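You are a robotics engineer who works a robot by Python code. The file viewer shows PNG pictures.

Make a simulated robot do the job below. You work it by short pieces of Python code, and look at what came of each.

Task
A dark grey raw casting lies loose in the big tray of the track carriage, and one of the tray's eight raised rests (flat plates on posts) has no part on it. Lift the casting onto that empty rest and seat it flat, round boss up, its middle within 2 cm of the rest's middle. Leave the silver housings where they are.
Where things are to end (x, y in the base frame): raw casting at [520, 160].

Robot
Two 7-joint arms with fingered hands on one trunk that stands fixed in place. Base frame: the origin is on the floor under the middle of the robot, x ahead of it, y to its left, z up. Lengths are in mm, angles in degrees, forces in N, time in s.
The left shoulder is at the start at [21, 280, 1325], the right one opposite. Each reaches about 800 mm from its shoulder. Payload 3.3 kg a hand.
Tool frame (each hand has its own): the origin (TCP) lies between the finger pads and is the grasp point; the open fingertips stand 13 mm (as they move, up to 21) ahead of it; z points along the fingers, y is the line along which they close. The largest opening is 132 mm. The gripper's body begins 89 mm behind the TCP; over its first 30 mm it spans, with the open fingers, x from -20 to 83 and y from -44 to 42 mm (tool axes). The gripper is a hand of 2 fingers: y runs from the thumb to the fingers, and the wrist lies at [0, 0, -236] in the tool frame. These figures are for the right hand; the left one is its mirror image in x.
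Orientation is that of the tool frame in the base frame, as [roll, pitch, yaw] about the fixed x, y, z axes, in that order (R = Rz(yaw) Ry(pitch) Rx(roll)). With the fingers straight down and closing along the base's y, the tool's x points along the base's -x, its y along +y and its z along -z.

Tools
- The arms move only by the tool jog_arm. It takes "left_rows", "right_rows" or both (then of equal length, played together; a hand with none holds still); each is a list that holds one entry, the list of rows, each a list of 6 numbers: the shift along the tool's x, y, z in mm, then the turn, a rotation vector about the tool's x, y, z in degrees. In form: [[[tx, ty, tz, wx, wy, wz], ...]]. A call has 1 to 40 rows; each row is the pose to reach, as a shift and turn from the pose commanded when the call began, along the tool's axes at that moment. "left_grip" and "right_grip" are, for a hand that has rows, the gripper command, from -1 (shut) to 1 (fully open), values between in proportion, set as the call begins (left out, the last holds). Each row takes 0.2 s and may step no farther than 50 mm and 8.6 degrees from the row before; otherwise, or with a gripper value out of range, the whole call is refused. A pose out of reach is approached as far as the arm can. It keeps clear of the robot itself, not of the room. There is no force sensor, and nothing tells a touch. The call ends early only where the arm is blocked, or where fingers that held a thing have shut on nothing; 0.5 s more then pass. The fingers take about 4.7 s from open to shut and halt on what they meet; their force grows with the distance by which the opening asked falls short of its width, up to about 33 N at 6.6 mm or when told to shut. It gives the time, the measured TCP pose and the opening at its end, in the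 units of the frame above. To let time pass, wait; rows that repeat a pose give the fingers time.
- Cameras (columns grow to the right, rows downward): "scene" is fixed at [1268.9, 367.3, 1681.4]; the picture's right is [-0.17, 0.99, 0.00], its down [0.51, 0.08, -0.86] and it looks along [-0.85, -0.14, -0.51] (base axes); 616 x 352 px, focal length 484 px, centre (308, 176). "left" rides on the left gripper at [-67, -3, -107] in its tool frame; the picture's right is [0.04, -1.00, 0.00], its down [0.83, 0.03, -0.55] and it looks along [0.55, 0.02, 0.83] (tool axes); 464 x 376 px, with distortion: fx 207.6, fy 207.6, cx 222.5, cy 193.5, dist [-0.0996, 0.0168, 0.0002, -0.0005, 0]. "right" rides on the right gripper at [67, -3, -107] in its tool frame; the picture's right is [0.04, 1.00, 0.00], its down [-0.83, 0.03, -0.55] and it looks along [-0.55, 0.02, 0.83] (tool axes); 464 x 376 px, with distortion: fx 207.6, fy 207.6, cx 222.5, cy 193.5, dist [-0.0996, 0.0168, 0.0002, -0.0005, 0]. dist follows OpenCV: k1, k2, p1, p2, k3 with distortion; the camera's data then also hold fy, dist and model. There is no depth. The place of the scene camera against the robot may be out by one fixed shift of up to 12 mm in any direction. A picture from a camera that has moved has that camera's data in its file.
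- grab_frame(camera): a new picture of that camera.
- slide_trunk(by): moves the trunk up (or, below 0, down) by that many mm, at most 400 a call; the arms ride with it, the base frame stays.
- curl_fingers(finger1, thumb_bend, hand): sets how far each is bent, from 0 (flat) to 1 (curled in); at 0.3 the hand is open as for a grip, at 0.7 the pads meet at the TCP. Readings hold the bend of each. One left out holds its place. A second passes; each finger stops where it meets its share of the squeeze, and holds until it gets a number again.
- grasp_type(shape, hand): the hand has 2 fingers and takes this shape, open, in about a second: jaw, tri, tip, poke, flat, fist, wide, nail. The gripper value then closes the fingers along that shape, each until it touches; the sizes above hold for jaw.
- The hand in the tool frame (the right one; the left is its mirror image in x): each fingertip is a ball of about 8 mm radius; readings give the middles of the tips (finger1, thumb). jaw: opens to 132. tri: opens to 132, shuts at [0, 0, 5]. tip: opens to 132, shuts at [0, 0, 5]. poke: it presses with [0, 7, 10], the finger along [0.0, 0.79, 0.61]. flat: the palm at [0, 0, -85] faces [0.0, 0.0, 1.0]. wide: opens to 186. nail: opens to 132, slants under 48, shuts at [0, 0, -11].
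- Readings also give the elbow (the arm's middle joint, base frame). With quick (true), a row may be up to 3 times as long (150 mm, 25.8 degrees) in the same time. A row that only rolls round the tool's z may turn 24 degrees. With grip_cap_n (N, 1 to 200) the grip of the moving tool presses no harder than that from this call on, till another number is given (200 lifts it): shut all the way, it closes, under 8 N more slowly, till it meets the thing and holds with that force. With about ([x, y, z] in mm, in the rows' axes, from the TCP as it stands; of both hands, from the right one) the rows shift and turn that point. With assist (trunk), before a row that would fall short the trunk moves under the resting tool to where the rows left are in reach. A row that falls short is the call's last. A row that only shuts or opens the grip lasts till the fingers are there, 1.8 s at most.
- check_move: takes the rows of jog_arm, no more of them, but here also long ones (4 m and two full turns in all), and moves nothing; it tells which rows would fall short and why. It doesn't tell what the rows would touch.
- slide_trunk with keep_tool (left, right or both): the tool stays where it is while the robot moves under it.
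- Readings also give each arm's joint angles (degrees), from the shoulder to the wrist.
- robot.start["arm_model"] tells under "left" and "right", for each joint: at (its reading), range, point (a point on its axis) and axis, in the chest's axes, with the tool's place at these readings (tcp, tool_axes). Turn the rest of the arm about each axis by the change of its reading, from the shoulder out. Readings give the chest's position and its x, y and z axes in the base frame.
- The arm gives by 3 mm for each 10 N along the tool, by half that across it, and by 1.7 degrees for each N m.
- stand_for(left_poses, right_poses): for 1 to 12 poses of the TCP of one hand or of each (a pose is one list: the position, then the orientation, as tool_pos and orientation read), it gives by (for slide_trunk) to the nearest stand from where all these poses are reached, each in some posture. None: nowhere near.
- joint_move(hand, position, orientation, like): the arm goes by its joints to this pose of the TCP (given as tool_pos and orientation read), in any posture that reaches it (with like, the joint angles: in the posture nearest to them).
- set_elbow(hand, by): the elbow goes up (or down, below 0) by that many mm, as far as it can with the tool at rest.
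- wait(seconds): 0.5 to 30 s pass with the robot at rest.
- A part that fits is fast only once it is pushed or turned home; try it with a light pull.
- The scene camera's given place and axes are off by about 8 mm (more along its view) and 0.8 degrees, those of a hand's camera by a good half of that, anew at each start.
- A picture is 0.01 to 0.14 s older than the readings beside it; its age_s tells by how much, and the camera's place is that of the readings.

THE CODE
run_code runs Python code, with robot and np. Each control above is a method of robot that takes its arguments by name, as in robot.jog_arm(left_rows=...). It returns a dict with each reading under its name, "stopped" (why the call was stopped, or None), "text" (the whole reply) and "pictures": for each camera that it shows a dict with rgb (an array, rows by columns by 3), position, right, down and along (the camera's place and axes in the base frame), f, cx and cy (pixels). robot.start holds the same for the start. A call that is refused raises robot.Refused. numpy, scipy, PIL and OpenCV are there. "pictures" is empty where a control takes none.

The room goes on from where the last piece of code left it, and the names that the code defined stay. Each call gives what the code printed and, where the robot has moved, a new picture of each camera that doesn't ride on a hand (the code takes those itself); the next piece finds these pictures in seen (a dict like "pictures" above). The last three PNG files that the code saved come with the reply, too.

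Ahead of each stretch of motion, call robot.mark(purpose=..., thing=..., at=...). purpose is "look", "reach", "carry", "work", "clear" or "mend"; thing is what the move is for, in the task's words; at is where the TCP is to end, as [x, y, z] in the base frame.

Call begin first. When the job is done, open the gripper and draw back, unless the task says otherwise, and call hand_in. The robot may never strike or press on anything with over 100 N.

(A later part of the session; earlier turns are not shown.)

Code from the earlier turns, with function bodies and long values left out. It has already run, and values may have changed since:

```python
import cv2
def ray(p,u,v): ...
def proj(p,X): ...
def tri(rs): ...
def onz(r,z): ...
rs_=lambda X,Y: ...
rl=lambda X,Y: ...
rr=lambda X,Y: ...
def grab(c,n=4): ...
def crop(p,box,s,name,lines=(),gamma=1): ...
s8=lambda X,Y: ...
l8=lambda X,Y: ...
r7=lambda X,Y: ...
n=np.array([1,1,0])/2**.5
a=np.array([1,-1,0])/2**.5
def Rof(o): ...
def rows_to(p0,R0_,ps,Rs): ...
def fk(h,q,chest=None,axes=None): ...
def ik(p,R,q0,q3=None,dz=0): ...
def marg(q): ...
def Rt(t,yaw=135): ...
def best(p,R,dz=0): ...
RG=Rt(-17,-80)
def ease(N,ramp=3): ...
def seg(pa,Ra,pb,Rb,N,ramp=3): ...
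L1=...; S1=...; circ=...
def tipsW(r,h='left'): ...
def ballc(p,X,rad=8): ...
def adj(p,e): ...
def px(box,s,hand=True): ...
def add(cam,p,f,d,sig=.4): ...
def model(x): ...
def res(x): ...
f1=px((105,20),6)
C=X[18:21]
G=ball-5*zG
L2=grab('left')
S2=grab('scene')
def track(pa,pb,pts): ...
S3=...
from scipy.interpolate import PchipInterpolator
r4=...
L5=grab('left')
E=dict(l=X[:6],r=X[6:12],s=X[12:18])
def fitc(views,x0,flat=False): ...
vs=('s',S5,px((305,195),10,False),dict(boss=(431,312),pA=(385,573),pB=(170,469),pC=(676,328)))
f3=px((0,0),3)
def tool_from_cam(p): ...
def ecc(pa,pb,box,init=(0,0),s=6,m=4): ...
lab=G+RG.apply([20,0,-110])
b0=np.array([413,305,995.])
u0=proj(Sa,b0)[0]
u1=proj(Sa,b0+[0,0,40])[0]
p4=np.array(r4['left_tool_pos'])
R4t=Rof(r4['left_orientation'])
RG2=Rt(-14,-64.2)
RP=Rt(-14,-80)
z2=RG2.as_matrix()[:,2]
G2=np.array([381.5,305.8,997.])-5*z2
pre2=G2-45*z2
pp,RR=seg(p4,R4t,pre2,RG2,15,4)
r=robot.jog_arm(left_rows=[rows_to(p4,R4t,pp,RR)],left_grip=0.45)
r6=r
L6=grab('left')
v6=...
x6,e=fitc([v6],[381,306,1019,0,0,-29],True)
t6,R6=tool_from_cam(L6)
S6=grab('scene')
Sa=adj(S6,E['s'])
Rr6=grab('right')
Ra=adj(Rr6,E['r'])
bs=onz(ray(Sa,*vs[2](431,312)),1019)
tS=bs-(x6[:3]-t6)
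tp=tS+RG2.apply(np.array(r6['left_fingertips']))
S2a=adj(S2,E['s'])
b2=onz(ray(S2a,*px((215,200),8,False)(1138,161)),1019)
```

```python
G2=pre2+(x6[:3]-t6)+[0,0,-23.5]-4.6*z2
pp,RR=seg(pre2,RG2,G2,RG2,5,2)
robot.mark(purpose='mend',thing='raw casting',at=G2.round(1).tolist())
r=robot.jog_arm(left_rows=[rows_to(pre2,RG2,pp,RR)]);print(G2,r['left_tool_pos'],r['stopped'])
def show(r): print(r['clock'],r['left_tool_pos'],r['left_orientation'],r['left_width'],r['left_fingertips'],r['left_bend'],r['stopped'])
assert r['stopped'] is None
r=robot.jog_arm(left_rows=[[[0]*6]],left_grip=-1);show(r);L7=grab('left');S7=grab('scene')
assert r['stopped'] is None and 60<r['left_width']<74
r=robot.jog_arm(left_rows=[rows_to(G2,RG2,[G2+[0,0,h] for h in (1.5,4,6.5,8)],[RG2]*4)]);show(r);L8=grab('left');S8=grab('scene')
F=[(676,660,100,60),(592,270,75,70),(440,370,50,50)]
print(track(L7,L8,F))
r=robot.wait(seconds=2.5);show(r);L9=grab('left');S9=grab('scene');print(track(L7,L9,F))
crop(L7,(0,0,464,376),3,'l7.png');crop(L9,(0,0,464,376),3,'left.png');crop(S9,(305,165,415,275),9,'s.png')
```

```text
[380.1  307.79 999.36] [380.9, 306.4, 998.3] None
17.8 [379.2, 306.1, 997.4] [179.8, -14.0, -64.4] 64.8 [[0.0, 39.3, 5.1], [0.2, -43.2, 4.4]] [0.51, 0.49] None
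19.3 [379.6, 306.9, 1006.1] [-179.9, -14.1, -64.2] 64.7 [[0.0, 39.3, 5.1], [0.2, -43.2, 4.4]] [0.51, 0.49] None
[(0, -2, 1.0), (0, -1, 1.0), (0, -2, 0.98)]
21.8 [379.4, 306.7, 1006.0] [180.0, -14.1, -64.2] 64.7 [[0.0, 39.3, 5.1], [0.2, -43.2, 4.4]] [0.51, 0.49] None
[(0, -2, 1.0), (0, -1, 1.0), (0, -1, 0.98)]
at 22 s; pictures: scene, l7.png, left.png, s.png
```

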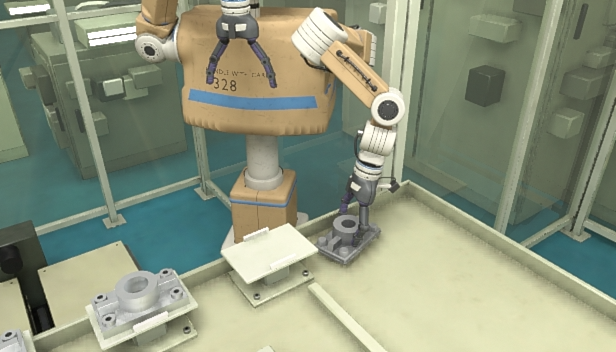

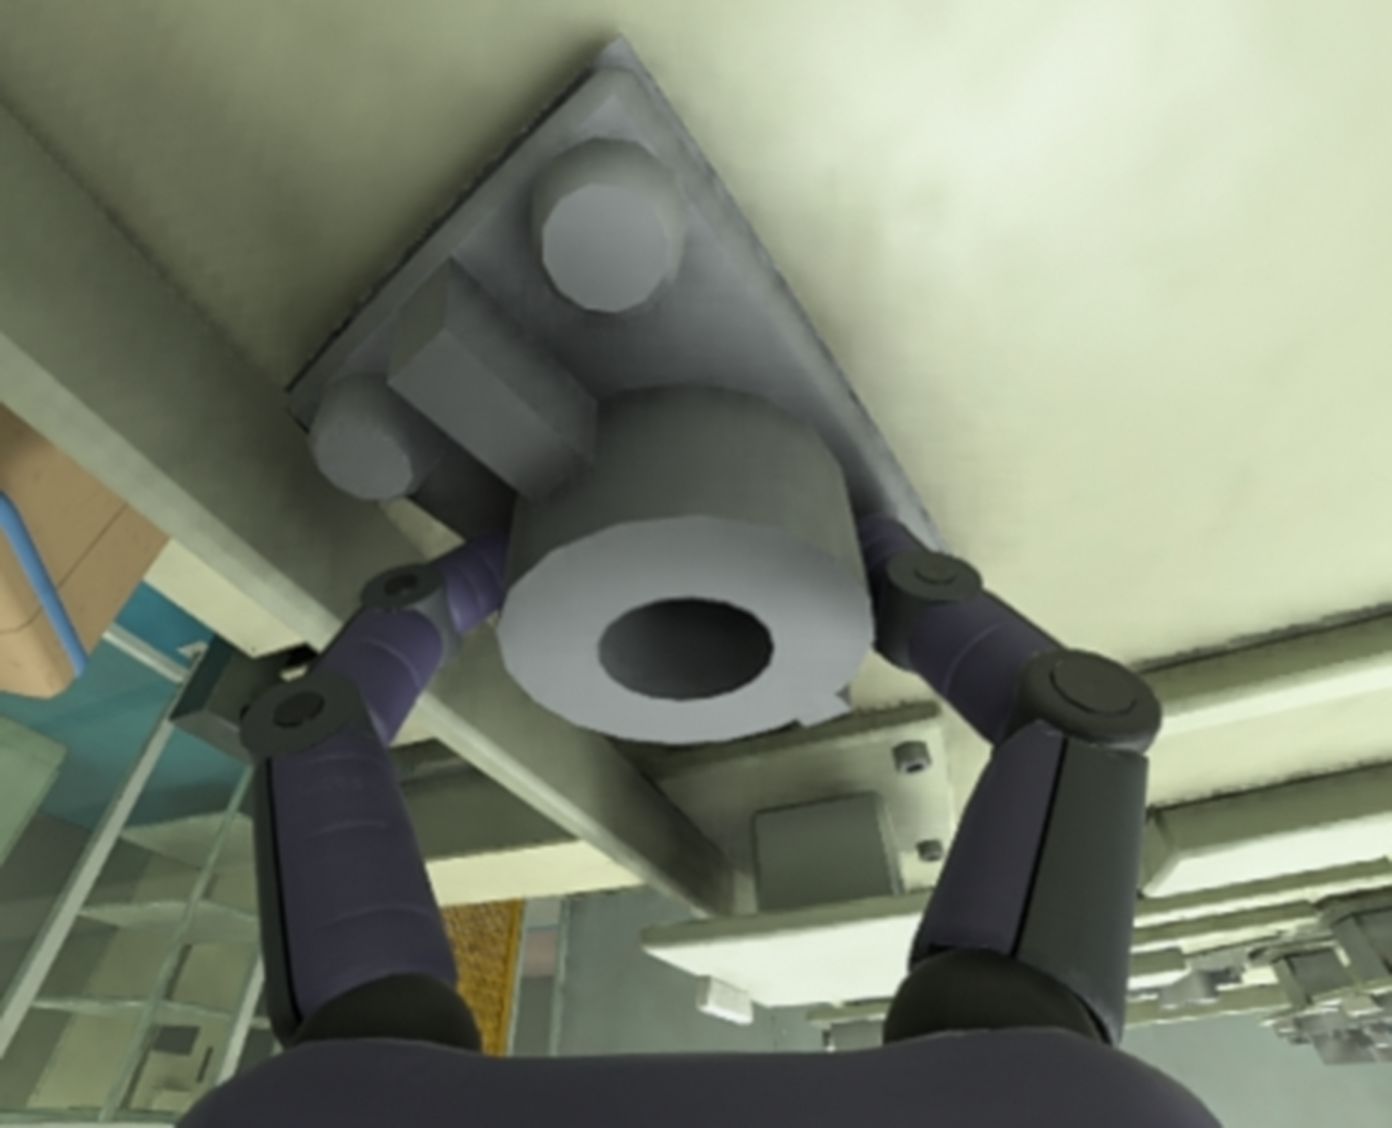

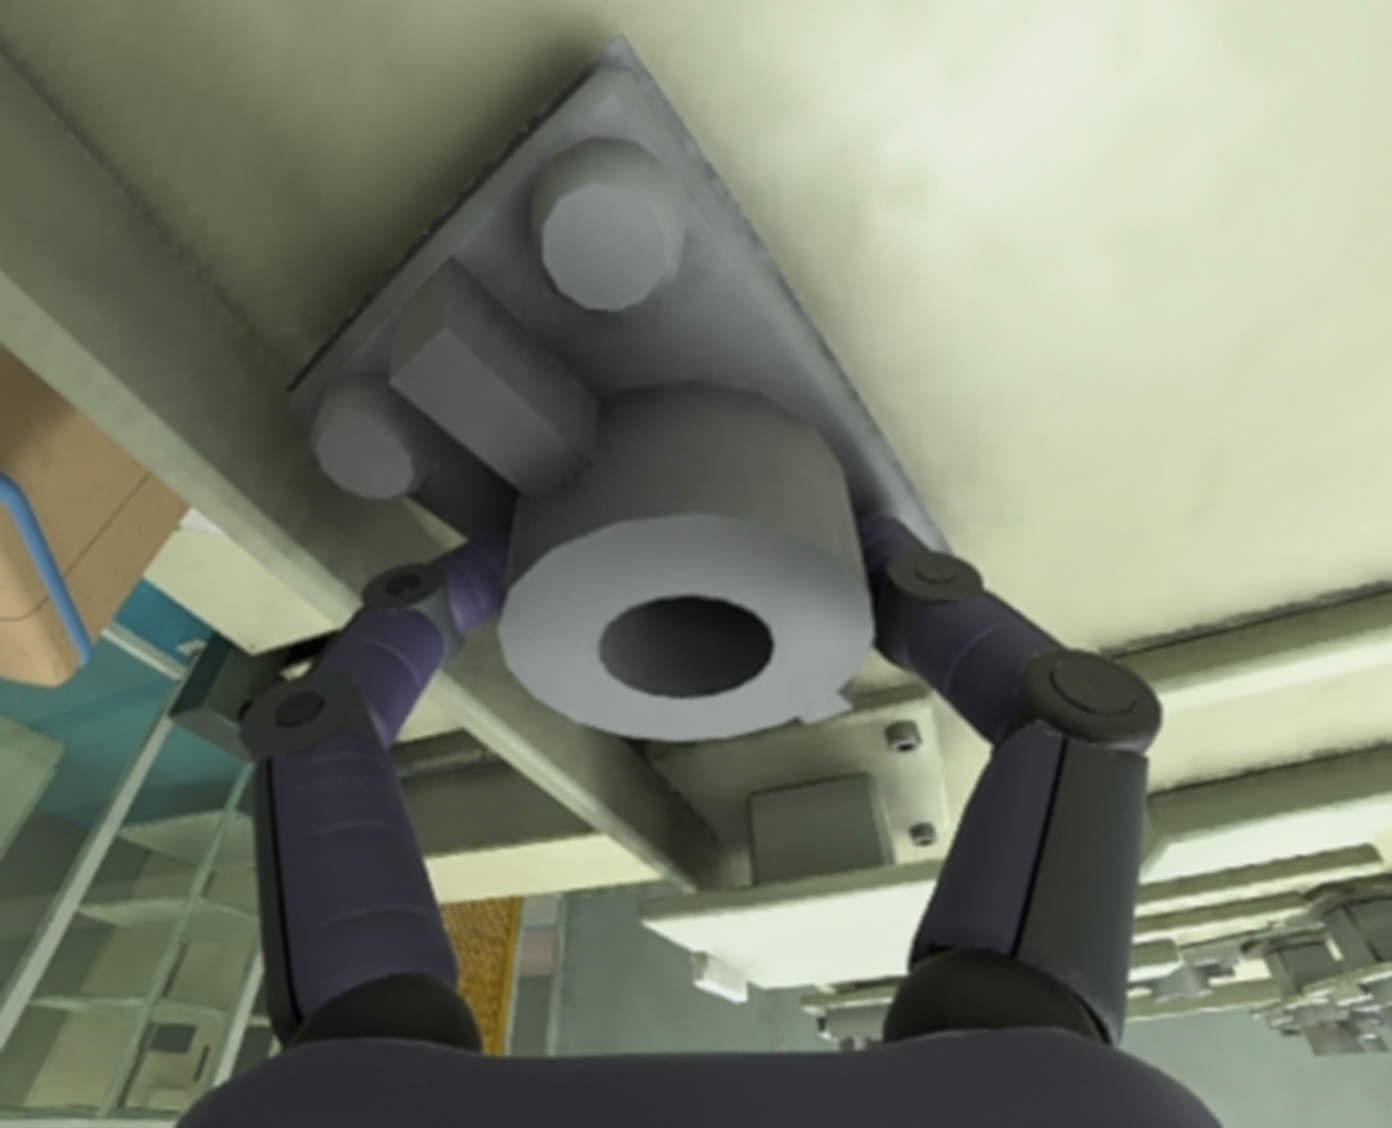

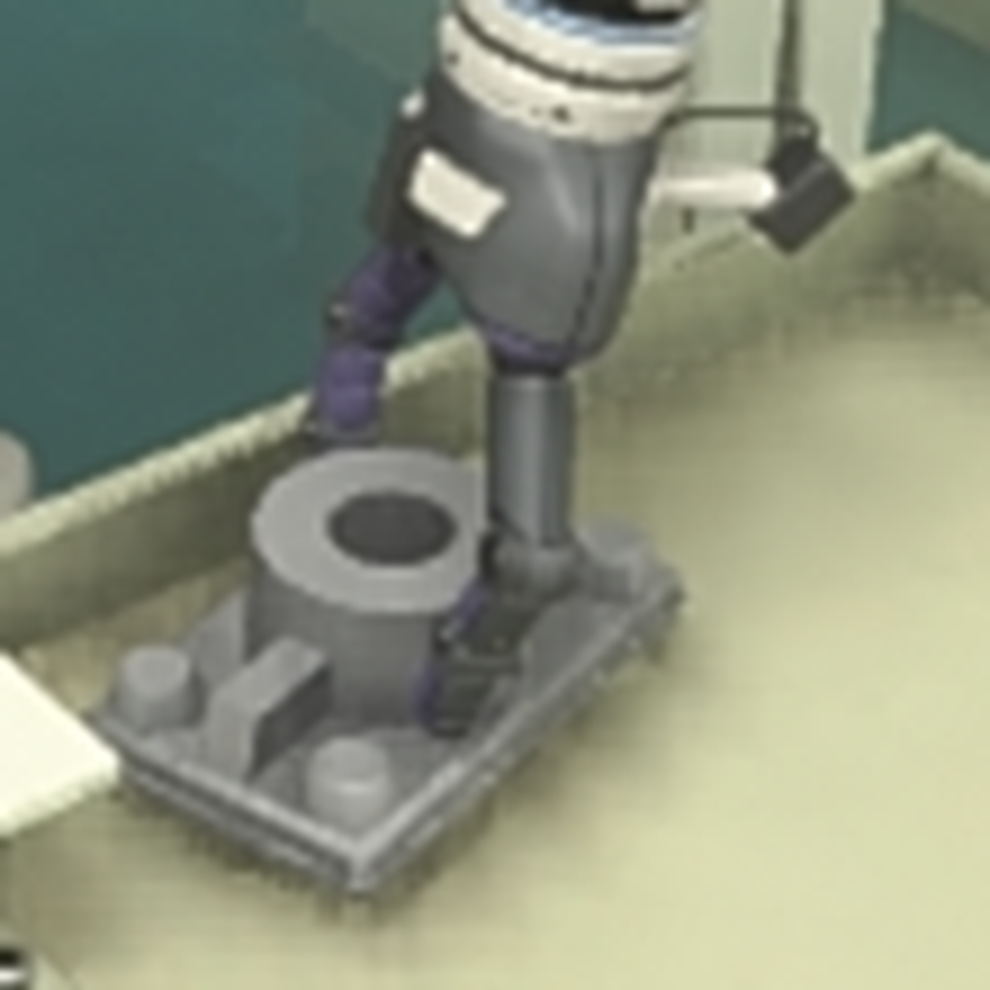

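```python
cur=G2+[0,0,8];top=G2+[0,0,102]+8*a-4*n
pp,RR=seg(cur,RG2,top,RP,15,4)
robot.mark(purpose='carry',thing='raw casting',at=[521,160,1075])
r=robot.jog_arm(left_rows=[rows_to(cur,RG2,pp,RR)]);show(r);r10=r;cur=top;print(cur,r['left_joint angles'])
L10=grab('left');S10=grab('scene');print(track(L9,L10,F))
crop(L10,(0,0,464,376),3,'left.png')
```

```text
25.3 [383.5, 299.8, 1101.3] [-180.0, -14.3, -80.1] 64.7 [[0.0, 39.3, 5.1], [0.2, -43.2, 4.4]] [0.51, 0.49] None
[ 382.93  299.3  1101.36] [127.4, -17.5, 127.6, 109.0, 70.2, 21.6, 18.3]
[(0, 0, 0.99), (0, 0, 0.99), (0, 0, 0.92)]
at 25 s; pictures: scene, left.png
```

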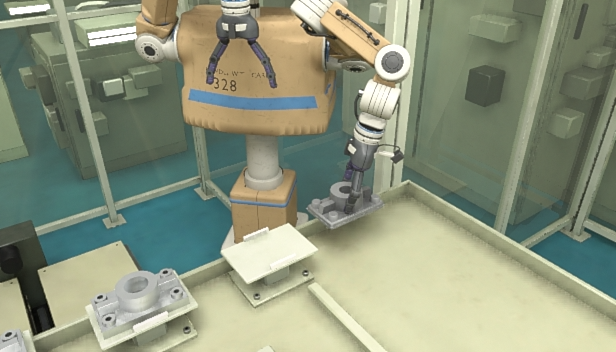

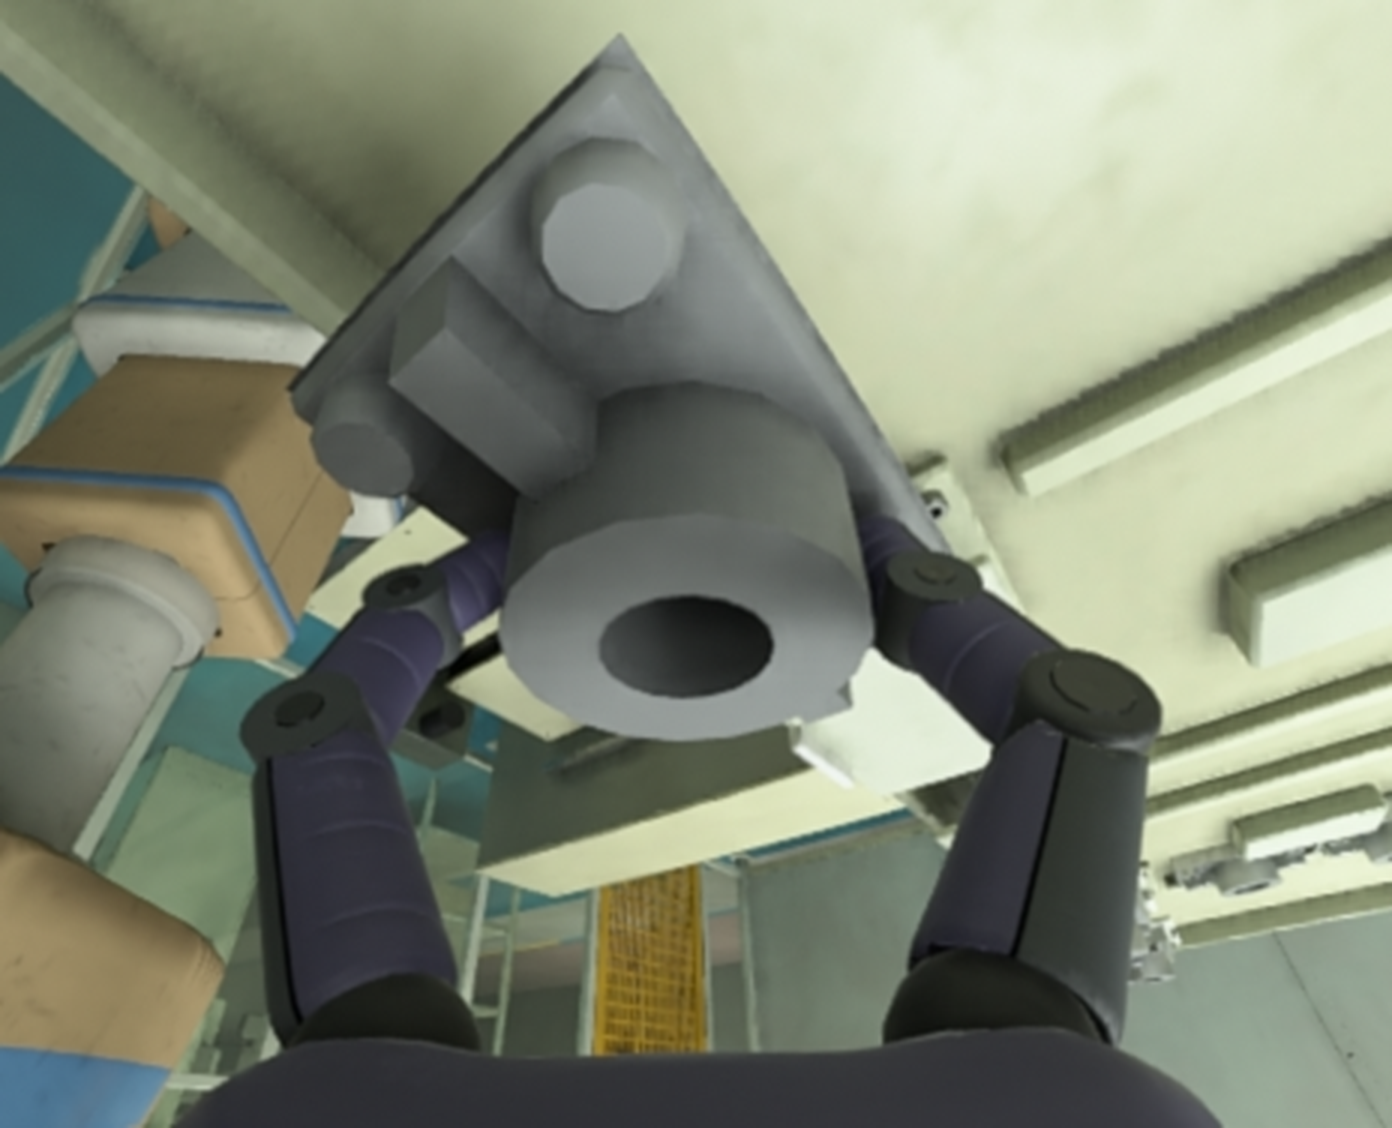

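```python
hov=np.array([520.4,159.0,G2[2]+96])
pp,RR=seg(cur,RP,hov,RP,22,5)
ck=robot.check_move(left_rows=[rows_to(cur,RP,pp+[hov-[0,0,12],hov-[0,0,24]],RR+[RP]*2)])['text'];print(ck)
if ck.startswith('every row'):
    robot.mark(purpose='carry',thing='raw casting',at=[520.4,159,1075])
    r=robot.jog_arm(left_rows=[rows_to(cur,RP,pp,RR)]);show(r);r11=r;cur=hov;print(cur,r['left_joint angles'])
    L11=grab('left');S11=grab('scene');R11=grab('right');print(track(L9,L11,F))
    crop(L11,(0,0,464,376),3,'left.png');crop(S11,(210,185,330,300),9,'s.png',gamma=1.2);crop(R11,(210,160,330,270),9,'right.png',gamma=1.2)
```

```text
every row is in reach
left fingertips at the last pose, as now bent (base frame): [[482.0, 151.0, 1066.0], [562.0, 165.0, 1067.0]]
30.7 [519.5, 159.4, 1094.6] [-179.9, -14.2, -80.0] 64.7 [[0.0, 39.3, 5.1], [0.2, -43.2, 4.4]] [0.51, 0.49] None
[ 520.4   159.   1095.36] [114.7, -16.3, 144.4, 55.9, 69.8, 32.1, 65.3]
[(0, 0, 0.99), (0, 0, 0.99), (0, 0, 0.93)]
at 31 s; pictures: scene, left.png, s.png, right.png
```

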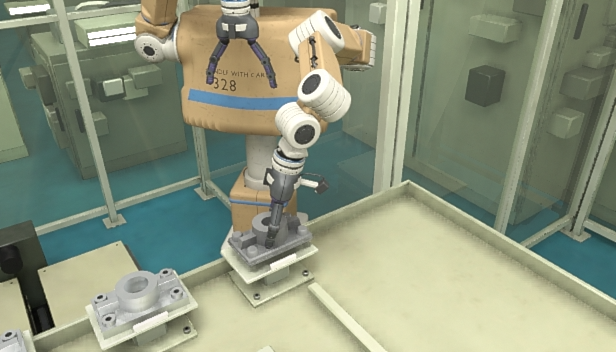

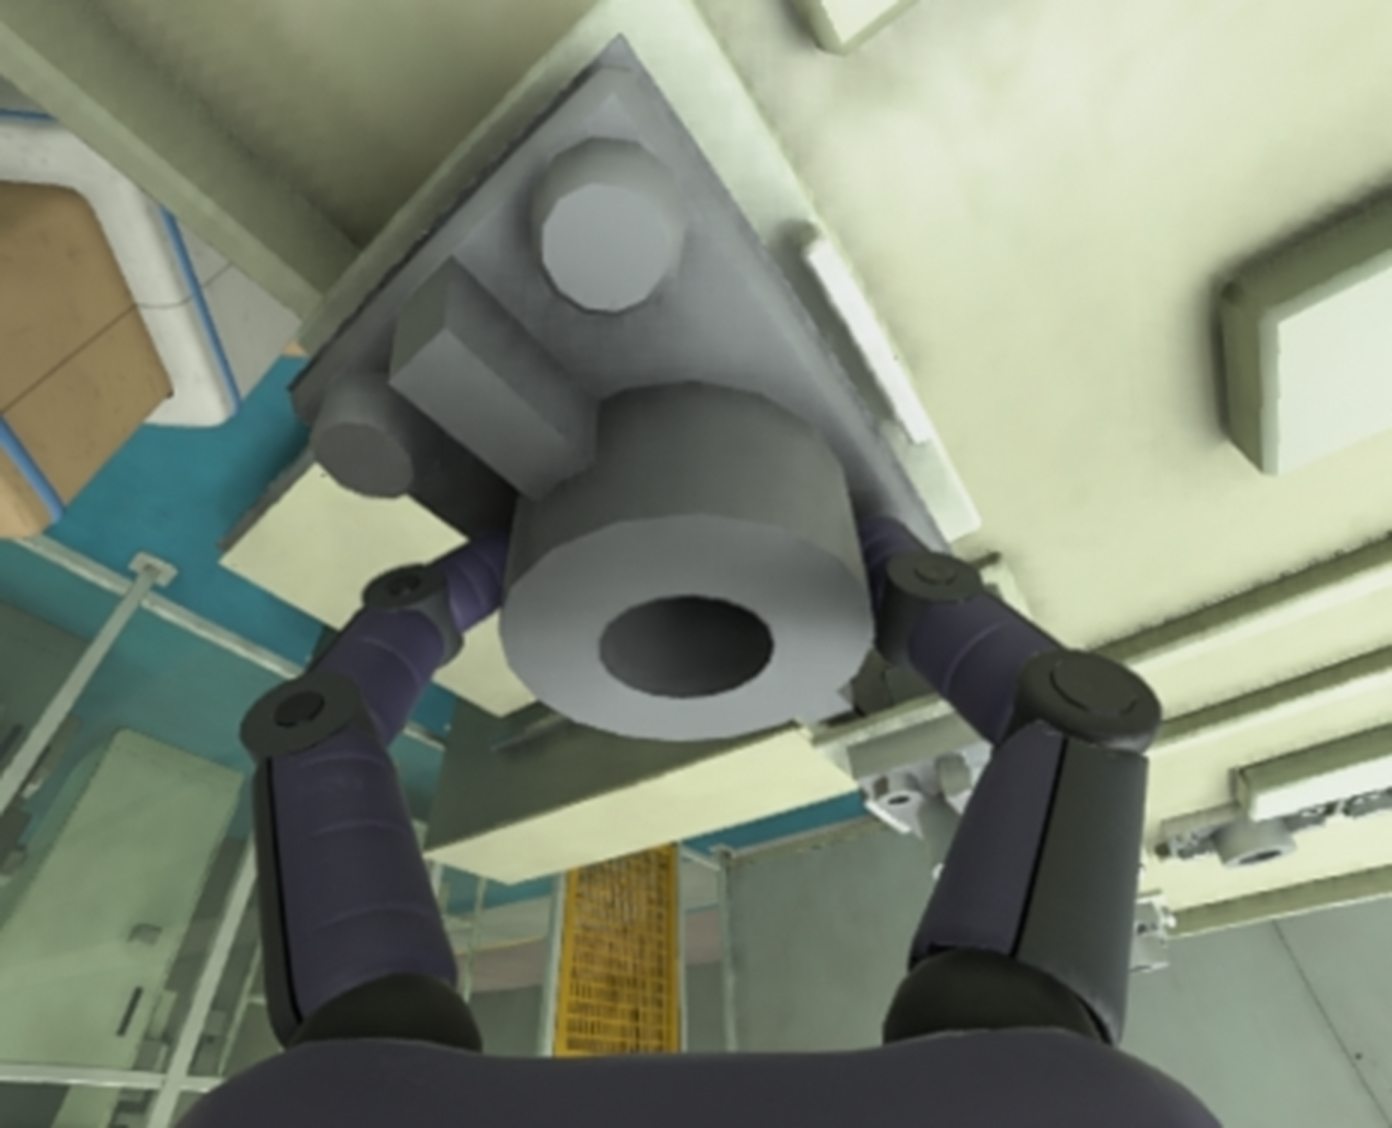

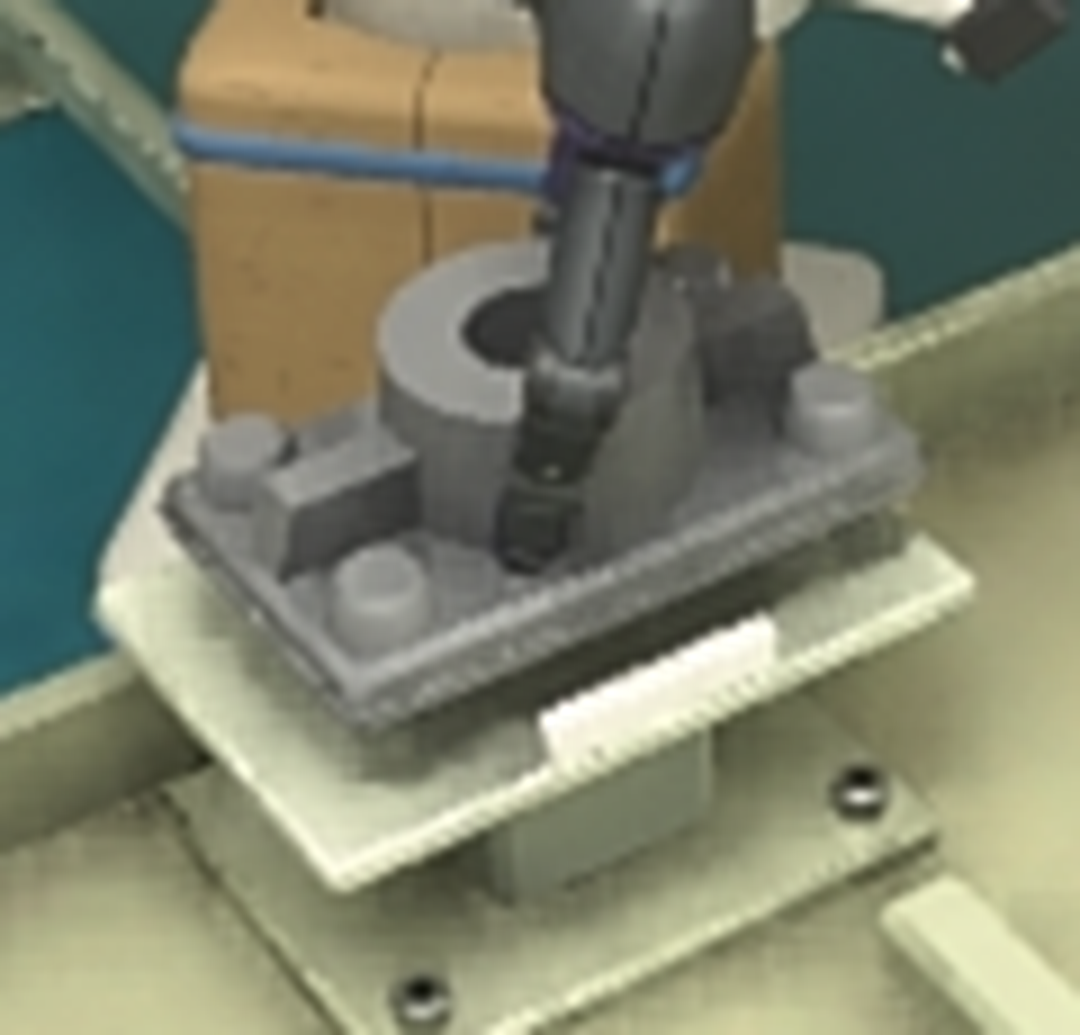

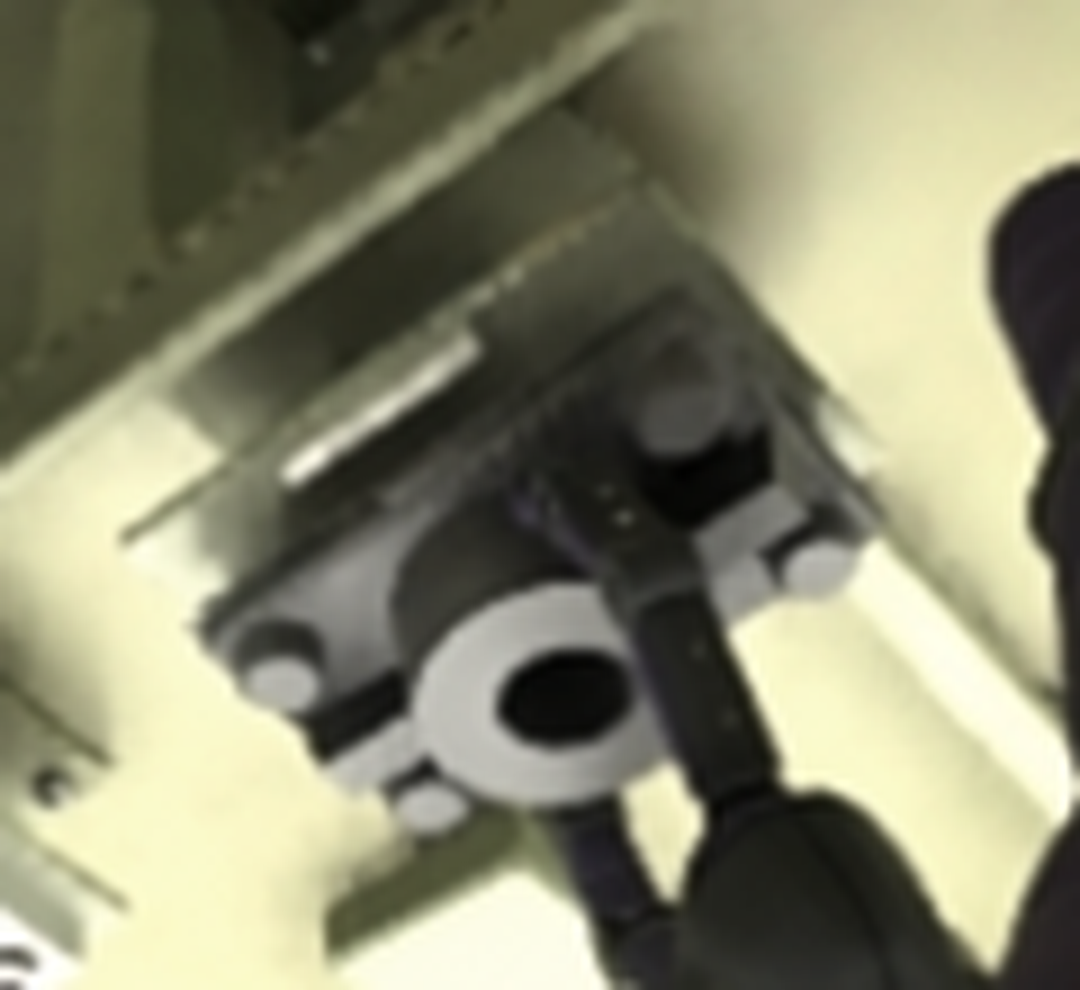

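```python
fS=px((210,185),9,False);fR=px((210,160),9)
vs=('s',S11,fS,dict(pA=(380,575),pB=(241,442),pC=(833,391)))
vr=('r',R11,fR,dict(boss=(568,696),pA=(431,808),pB=(283,685),pC=(818,567),pD=(677,418)))
xc,e=fitc([vs,vr],[522,158,1115,0,0,-45]);print(xc,e,xc[:3]@n,xc[:3]@a)
Sa=adj(S11,E['s']);Ra=adj(R11,E['r']);La=adj(L11,E['l'])
cs4=[tri([ray(Sa,*fS(*u)),ray(Ra,*fR(*v))]) for u,v in [((705,341),(646,182)),((975,581),(887,459)),((336,880),(383,770)),((97,598),(127,544))]]
Q=np.array([c_[0] for c_ in cs4]);print(Q,Q.mean(0),Q.mean(0)@n,Q.mean(0)@a,[c_[1] for c_ in cs4])
vl=('l',L11,f3,dict(pC=(605,247),pD=(366,458),rim=[(499,631),(873,628),(688,514),(682,740)],bore=[(599,649),(774,645),(690,595),(684,697)]))
xl,e=fitc([vl],[522,158,1115,0,0,-45],True);print(xl,e)
for z in (1041,1044,1047):
    pts=np.array([onz(ray(La,*f3(*u)),z) for u in [(297,338),(981,525),(692,0),(603,0)]]);print(z,np.linalg.norm(pts[0]-pts[1]).round(1),(pts-xl[:3])@n,(pts-xl[:3])@a)
print('diag',2*np.hypot(83.2,56.7))
pts=np.array([onz(ray(La,*f3(*u)),1054) for u in [(808,255),(916,443),(824,240),(932,435)]]);print('lip',(pts-xl[:3])@n,(pts-xl[:3])@a)
```

```text
[ 520.44  159.8  1116.16    1.33   -1.43  -44.42] 0.18 481.00328644807746 255.00786701600134
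[[ 424.09  176.27 1043.95]
 [ 503.95  256.52 1043.82]
 [ 623.46  138.04 1044.4 ]
 [ 541.32   58.68 1042.38]] [ 523.21  157.38 1043.64] 481.2441592935525 258.6807979498813 [[0.3, 0.3], [0.2, 0.2], [0.5, 0.5], [0.0, 0.0]]
[ 521.02  159.23 1114.3     0.      0.    -44.82] 0.28
1041 202.5 [-56.44  56.76  57.05  44.62] [-80.37  87.57 -71.77 -81.32]
1044 198.3 [-54.1   56.73  57.01  44.85] [-80.36  84.06 -71.94 -81.29]
1047 194.0 [-51.75  56.7   56.98  45.08] [-80.35  80.56 -72.1  -81.26]
diag 201.3666308006369
lip [51.51 51.6  55.55 55.9 ] [-25.23  32.61 -25.93  32.75]
at 31 s; pictures: none, as the robot has not moved
```

```python
put=cur+3*a+[0,0,-22]
pp,RR=seg(cur,RP,put,RP,7,3)
robot.mark(purpose='carry',thing='raw casting',at=put.round(1).tolist())
r=robot.jog_arm(left_rows=[rows_to(cur,RP,pp,RR)]);show(r);cur=put;print(cur)
L12=grab('left');S12=grab('scene');R12=grab('right');print(track(L11,L12,F),track(L7,L12,F))
crop(L12,(0,0,464,376),3,'left.png');crop(S12,(210,185,330,300),9,'s.png',gamma=1.2);crop(R12,(210,160,330,270),9,'right.png',gamma=1.)
```

```text
32.6 [521.0, 157.0, 1074.8] [180.0, -14.2, -80.0] 64.7 [[0.0, 39.3, 5.1], [0.2, -43.2, 4.4]] [0.51, 0.49] None
[ 522.52  156.88 1073.36]
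[(0, 2, 1.0), (-1, 1, 1.0), (-1, 2, 0.99)] [(1, -1, 0.99), (-1, 0, 0.98), (-1, 0, 0.93)]
at 33 s; pictures: scene, left.png, s.png, right.png
```

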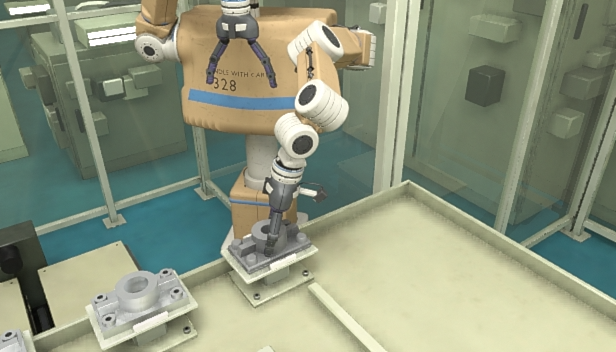

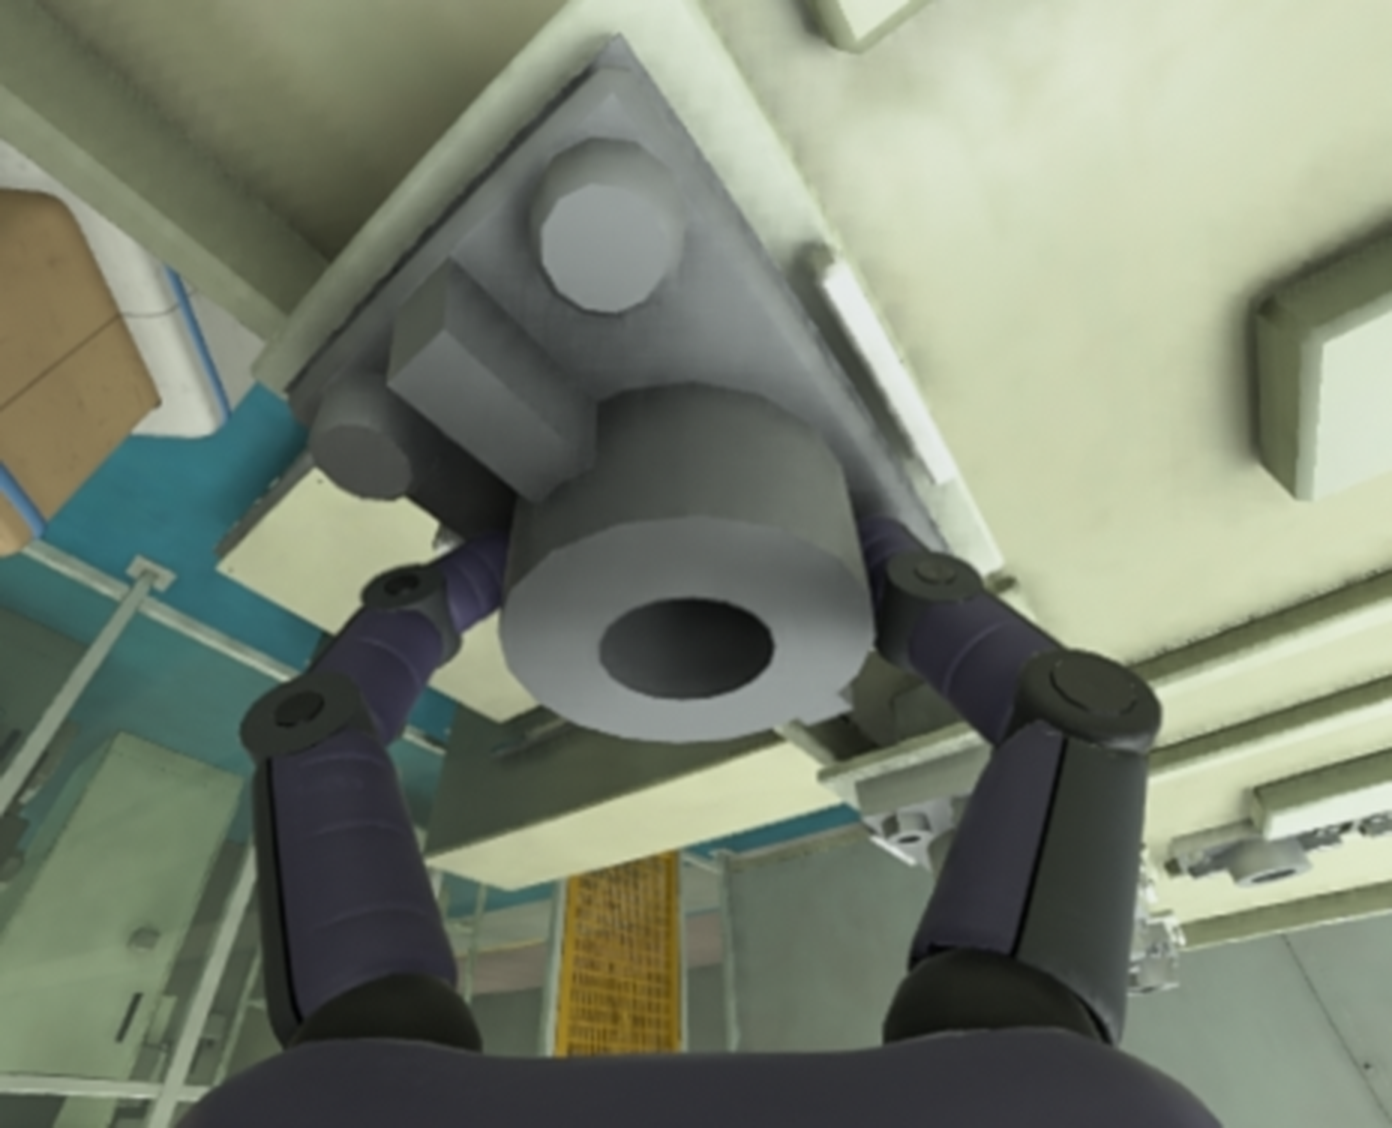

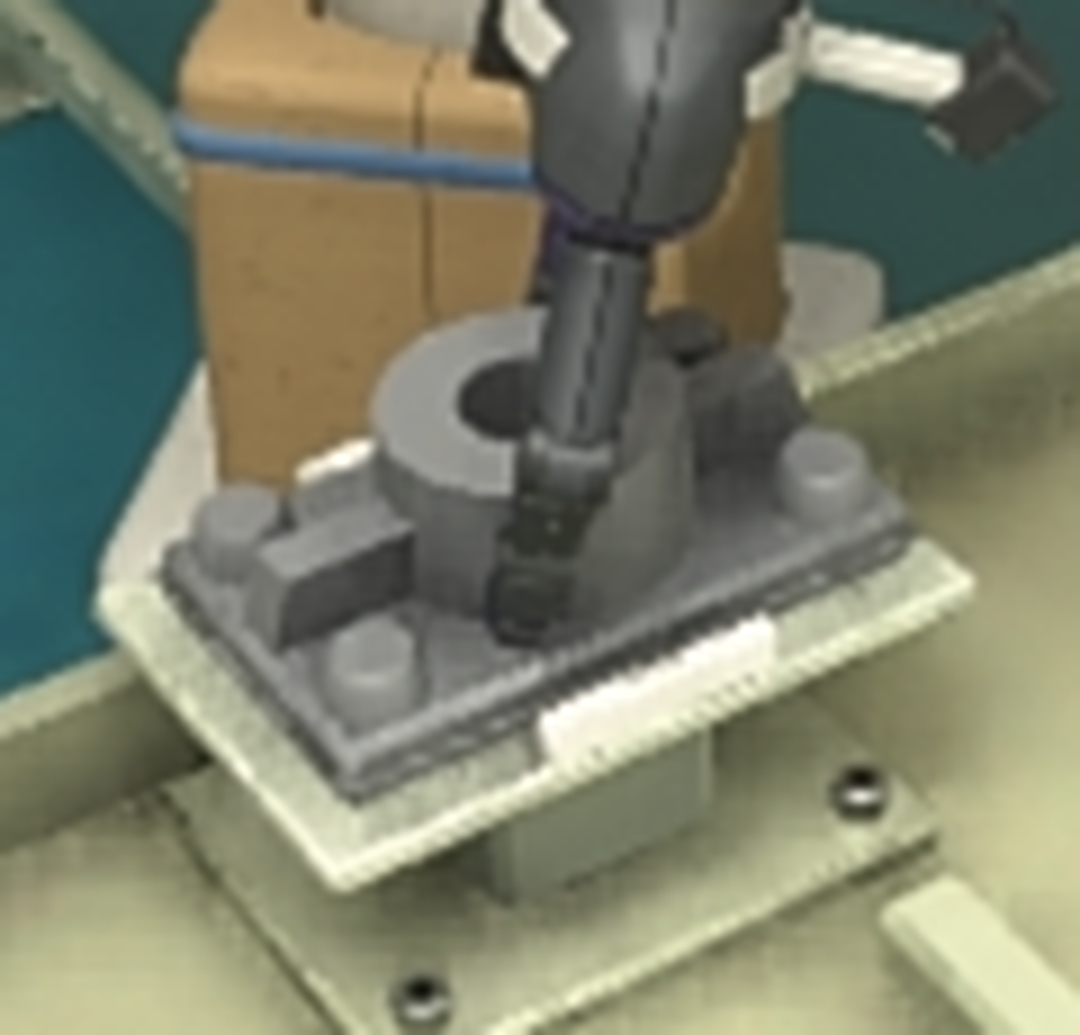

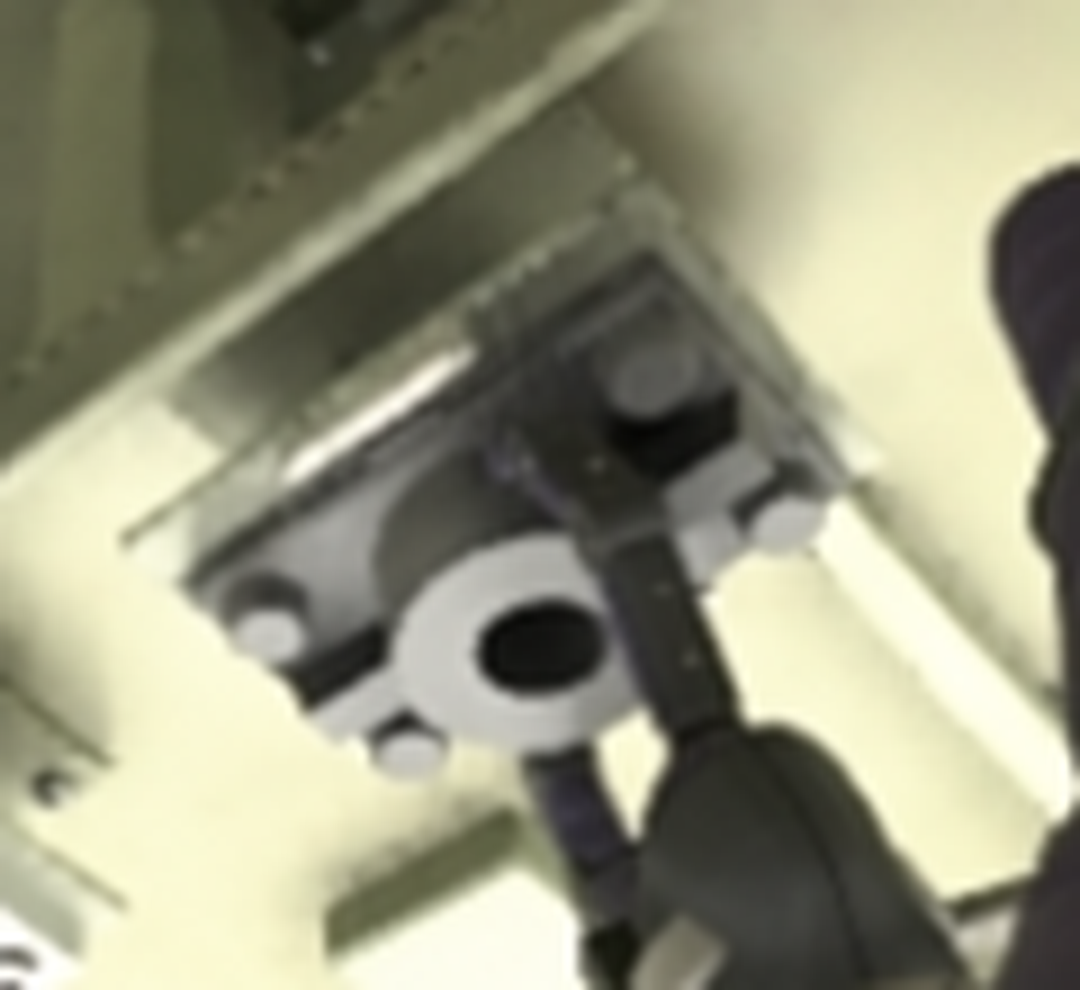

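```python
zP=RP.as_matrix()[:,2];mid=cur-50*zP;end=cur-135*zP+[-25,35,0]
way=np.array([cur,cur-25*zP,mid,end]);s=np.r_[0,np.cumsum(np.linalg.norm(np.diff(way,axis=0),axis=1))]
pp=list(PchipInterpolator(s,way)(ease(10,3)*s[-1]));rows=[rows_to(cur,RP,pp,[RP]*10)]
ck=robot.check_move(left_rows=rows)['text'];print(ck)
robot.mark(purpose='clear',thing='raw casting',at=end.round(1).tolist())
r=robot.jog_arm(left_rows=[[[0]*6]],left_grip=0.45);show(r)
if r['left_width']<82:
    r=robot.wait(seconds=1.5);show(r)
if r['left_width']>=82 and ck.startswith('every row'):
    r=robot.jog_arm(left_rows=rows,left_grip=1);show(r);cur=end
L13=grab('left');S13=grab('scene');R13=grab('right')
crop(L13,(0,0,464,376),3,'left.png');crop(S13,(210,185,330,300),9,'s.png',gamma=1.2);crop(R13,(210,160,330,270),9,'right.png',gamma=1.)
```

```text
every row is in reach
left fingertips at the last pose, as now bent (base frame): [[453.0, 216.0, 1199.0], [534.0, 230.0, 1200.0]]
34.1 [520.9, 156.4, 1072.8] [-179.7, -14.4, -80.1] 97.5 [[-0.5, 57.1, 5.1], [-0.3, -57.2, 4.1]] [0.4, 0.4] None
36.9 [489.5, 225.2, 1204.0] [-179.8, -14.4, -80.1] 131.8 [[-0.7, 73.9, 4.5], [-0.2, -76.0, 4.9]] [0.3, 0.3] None
at 37 s; pictures: scene, left.png, s.png, right.png
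```

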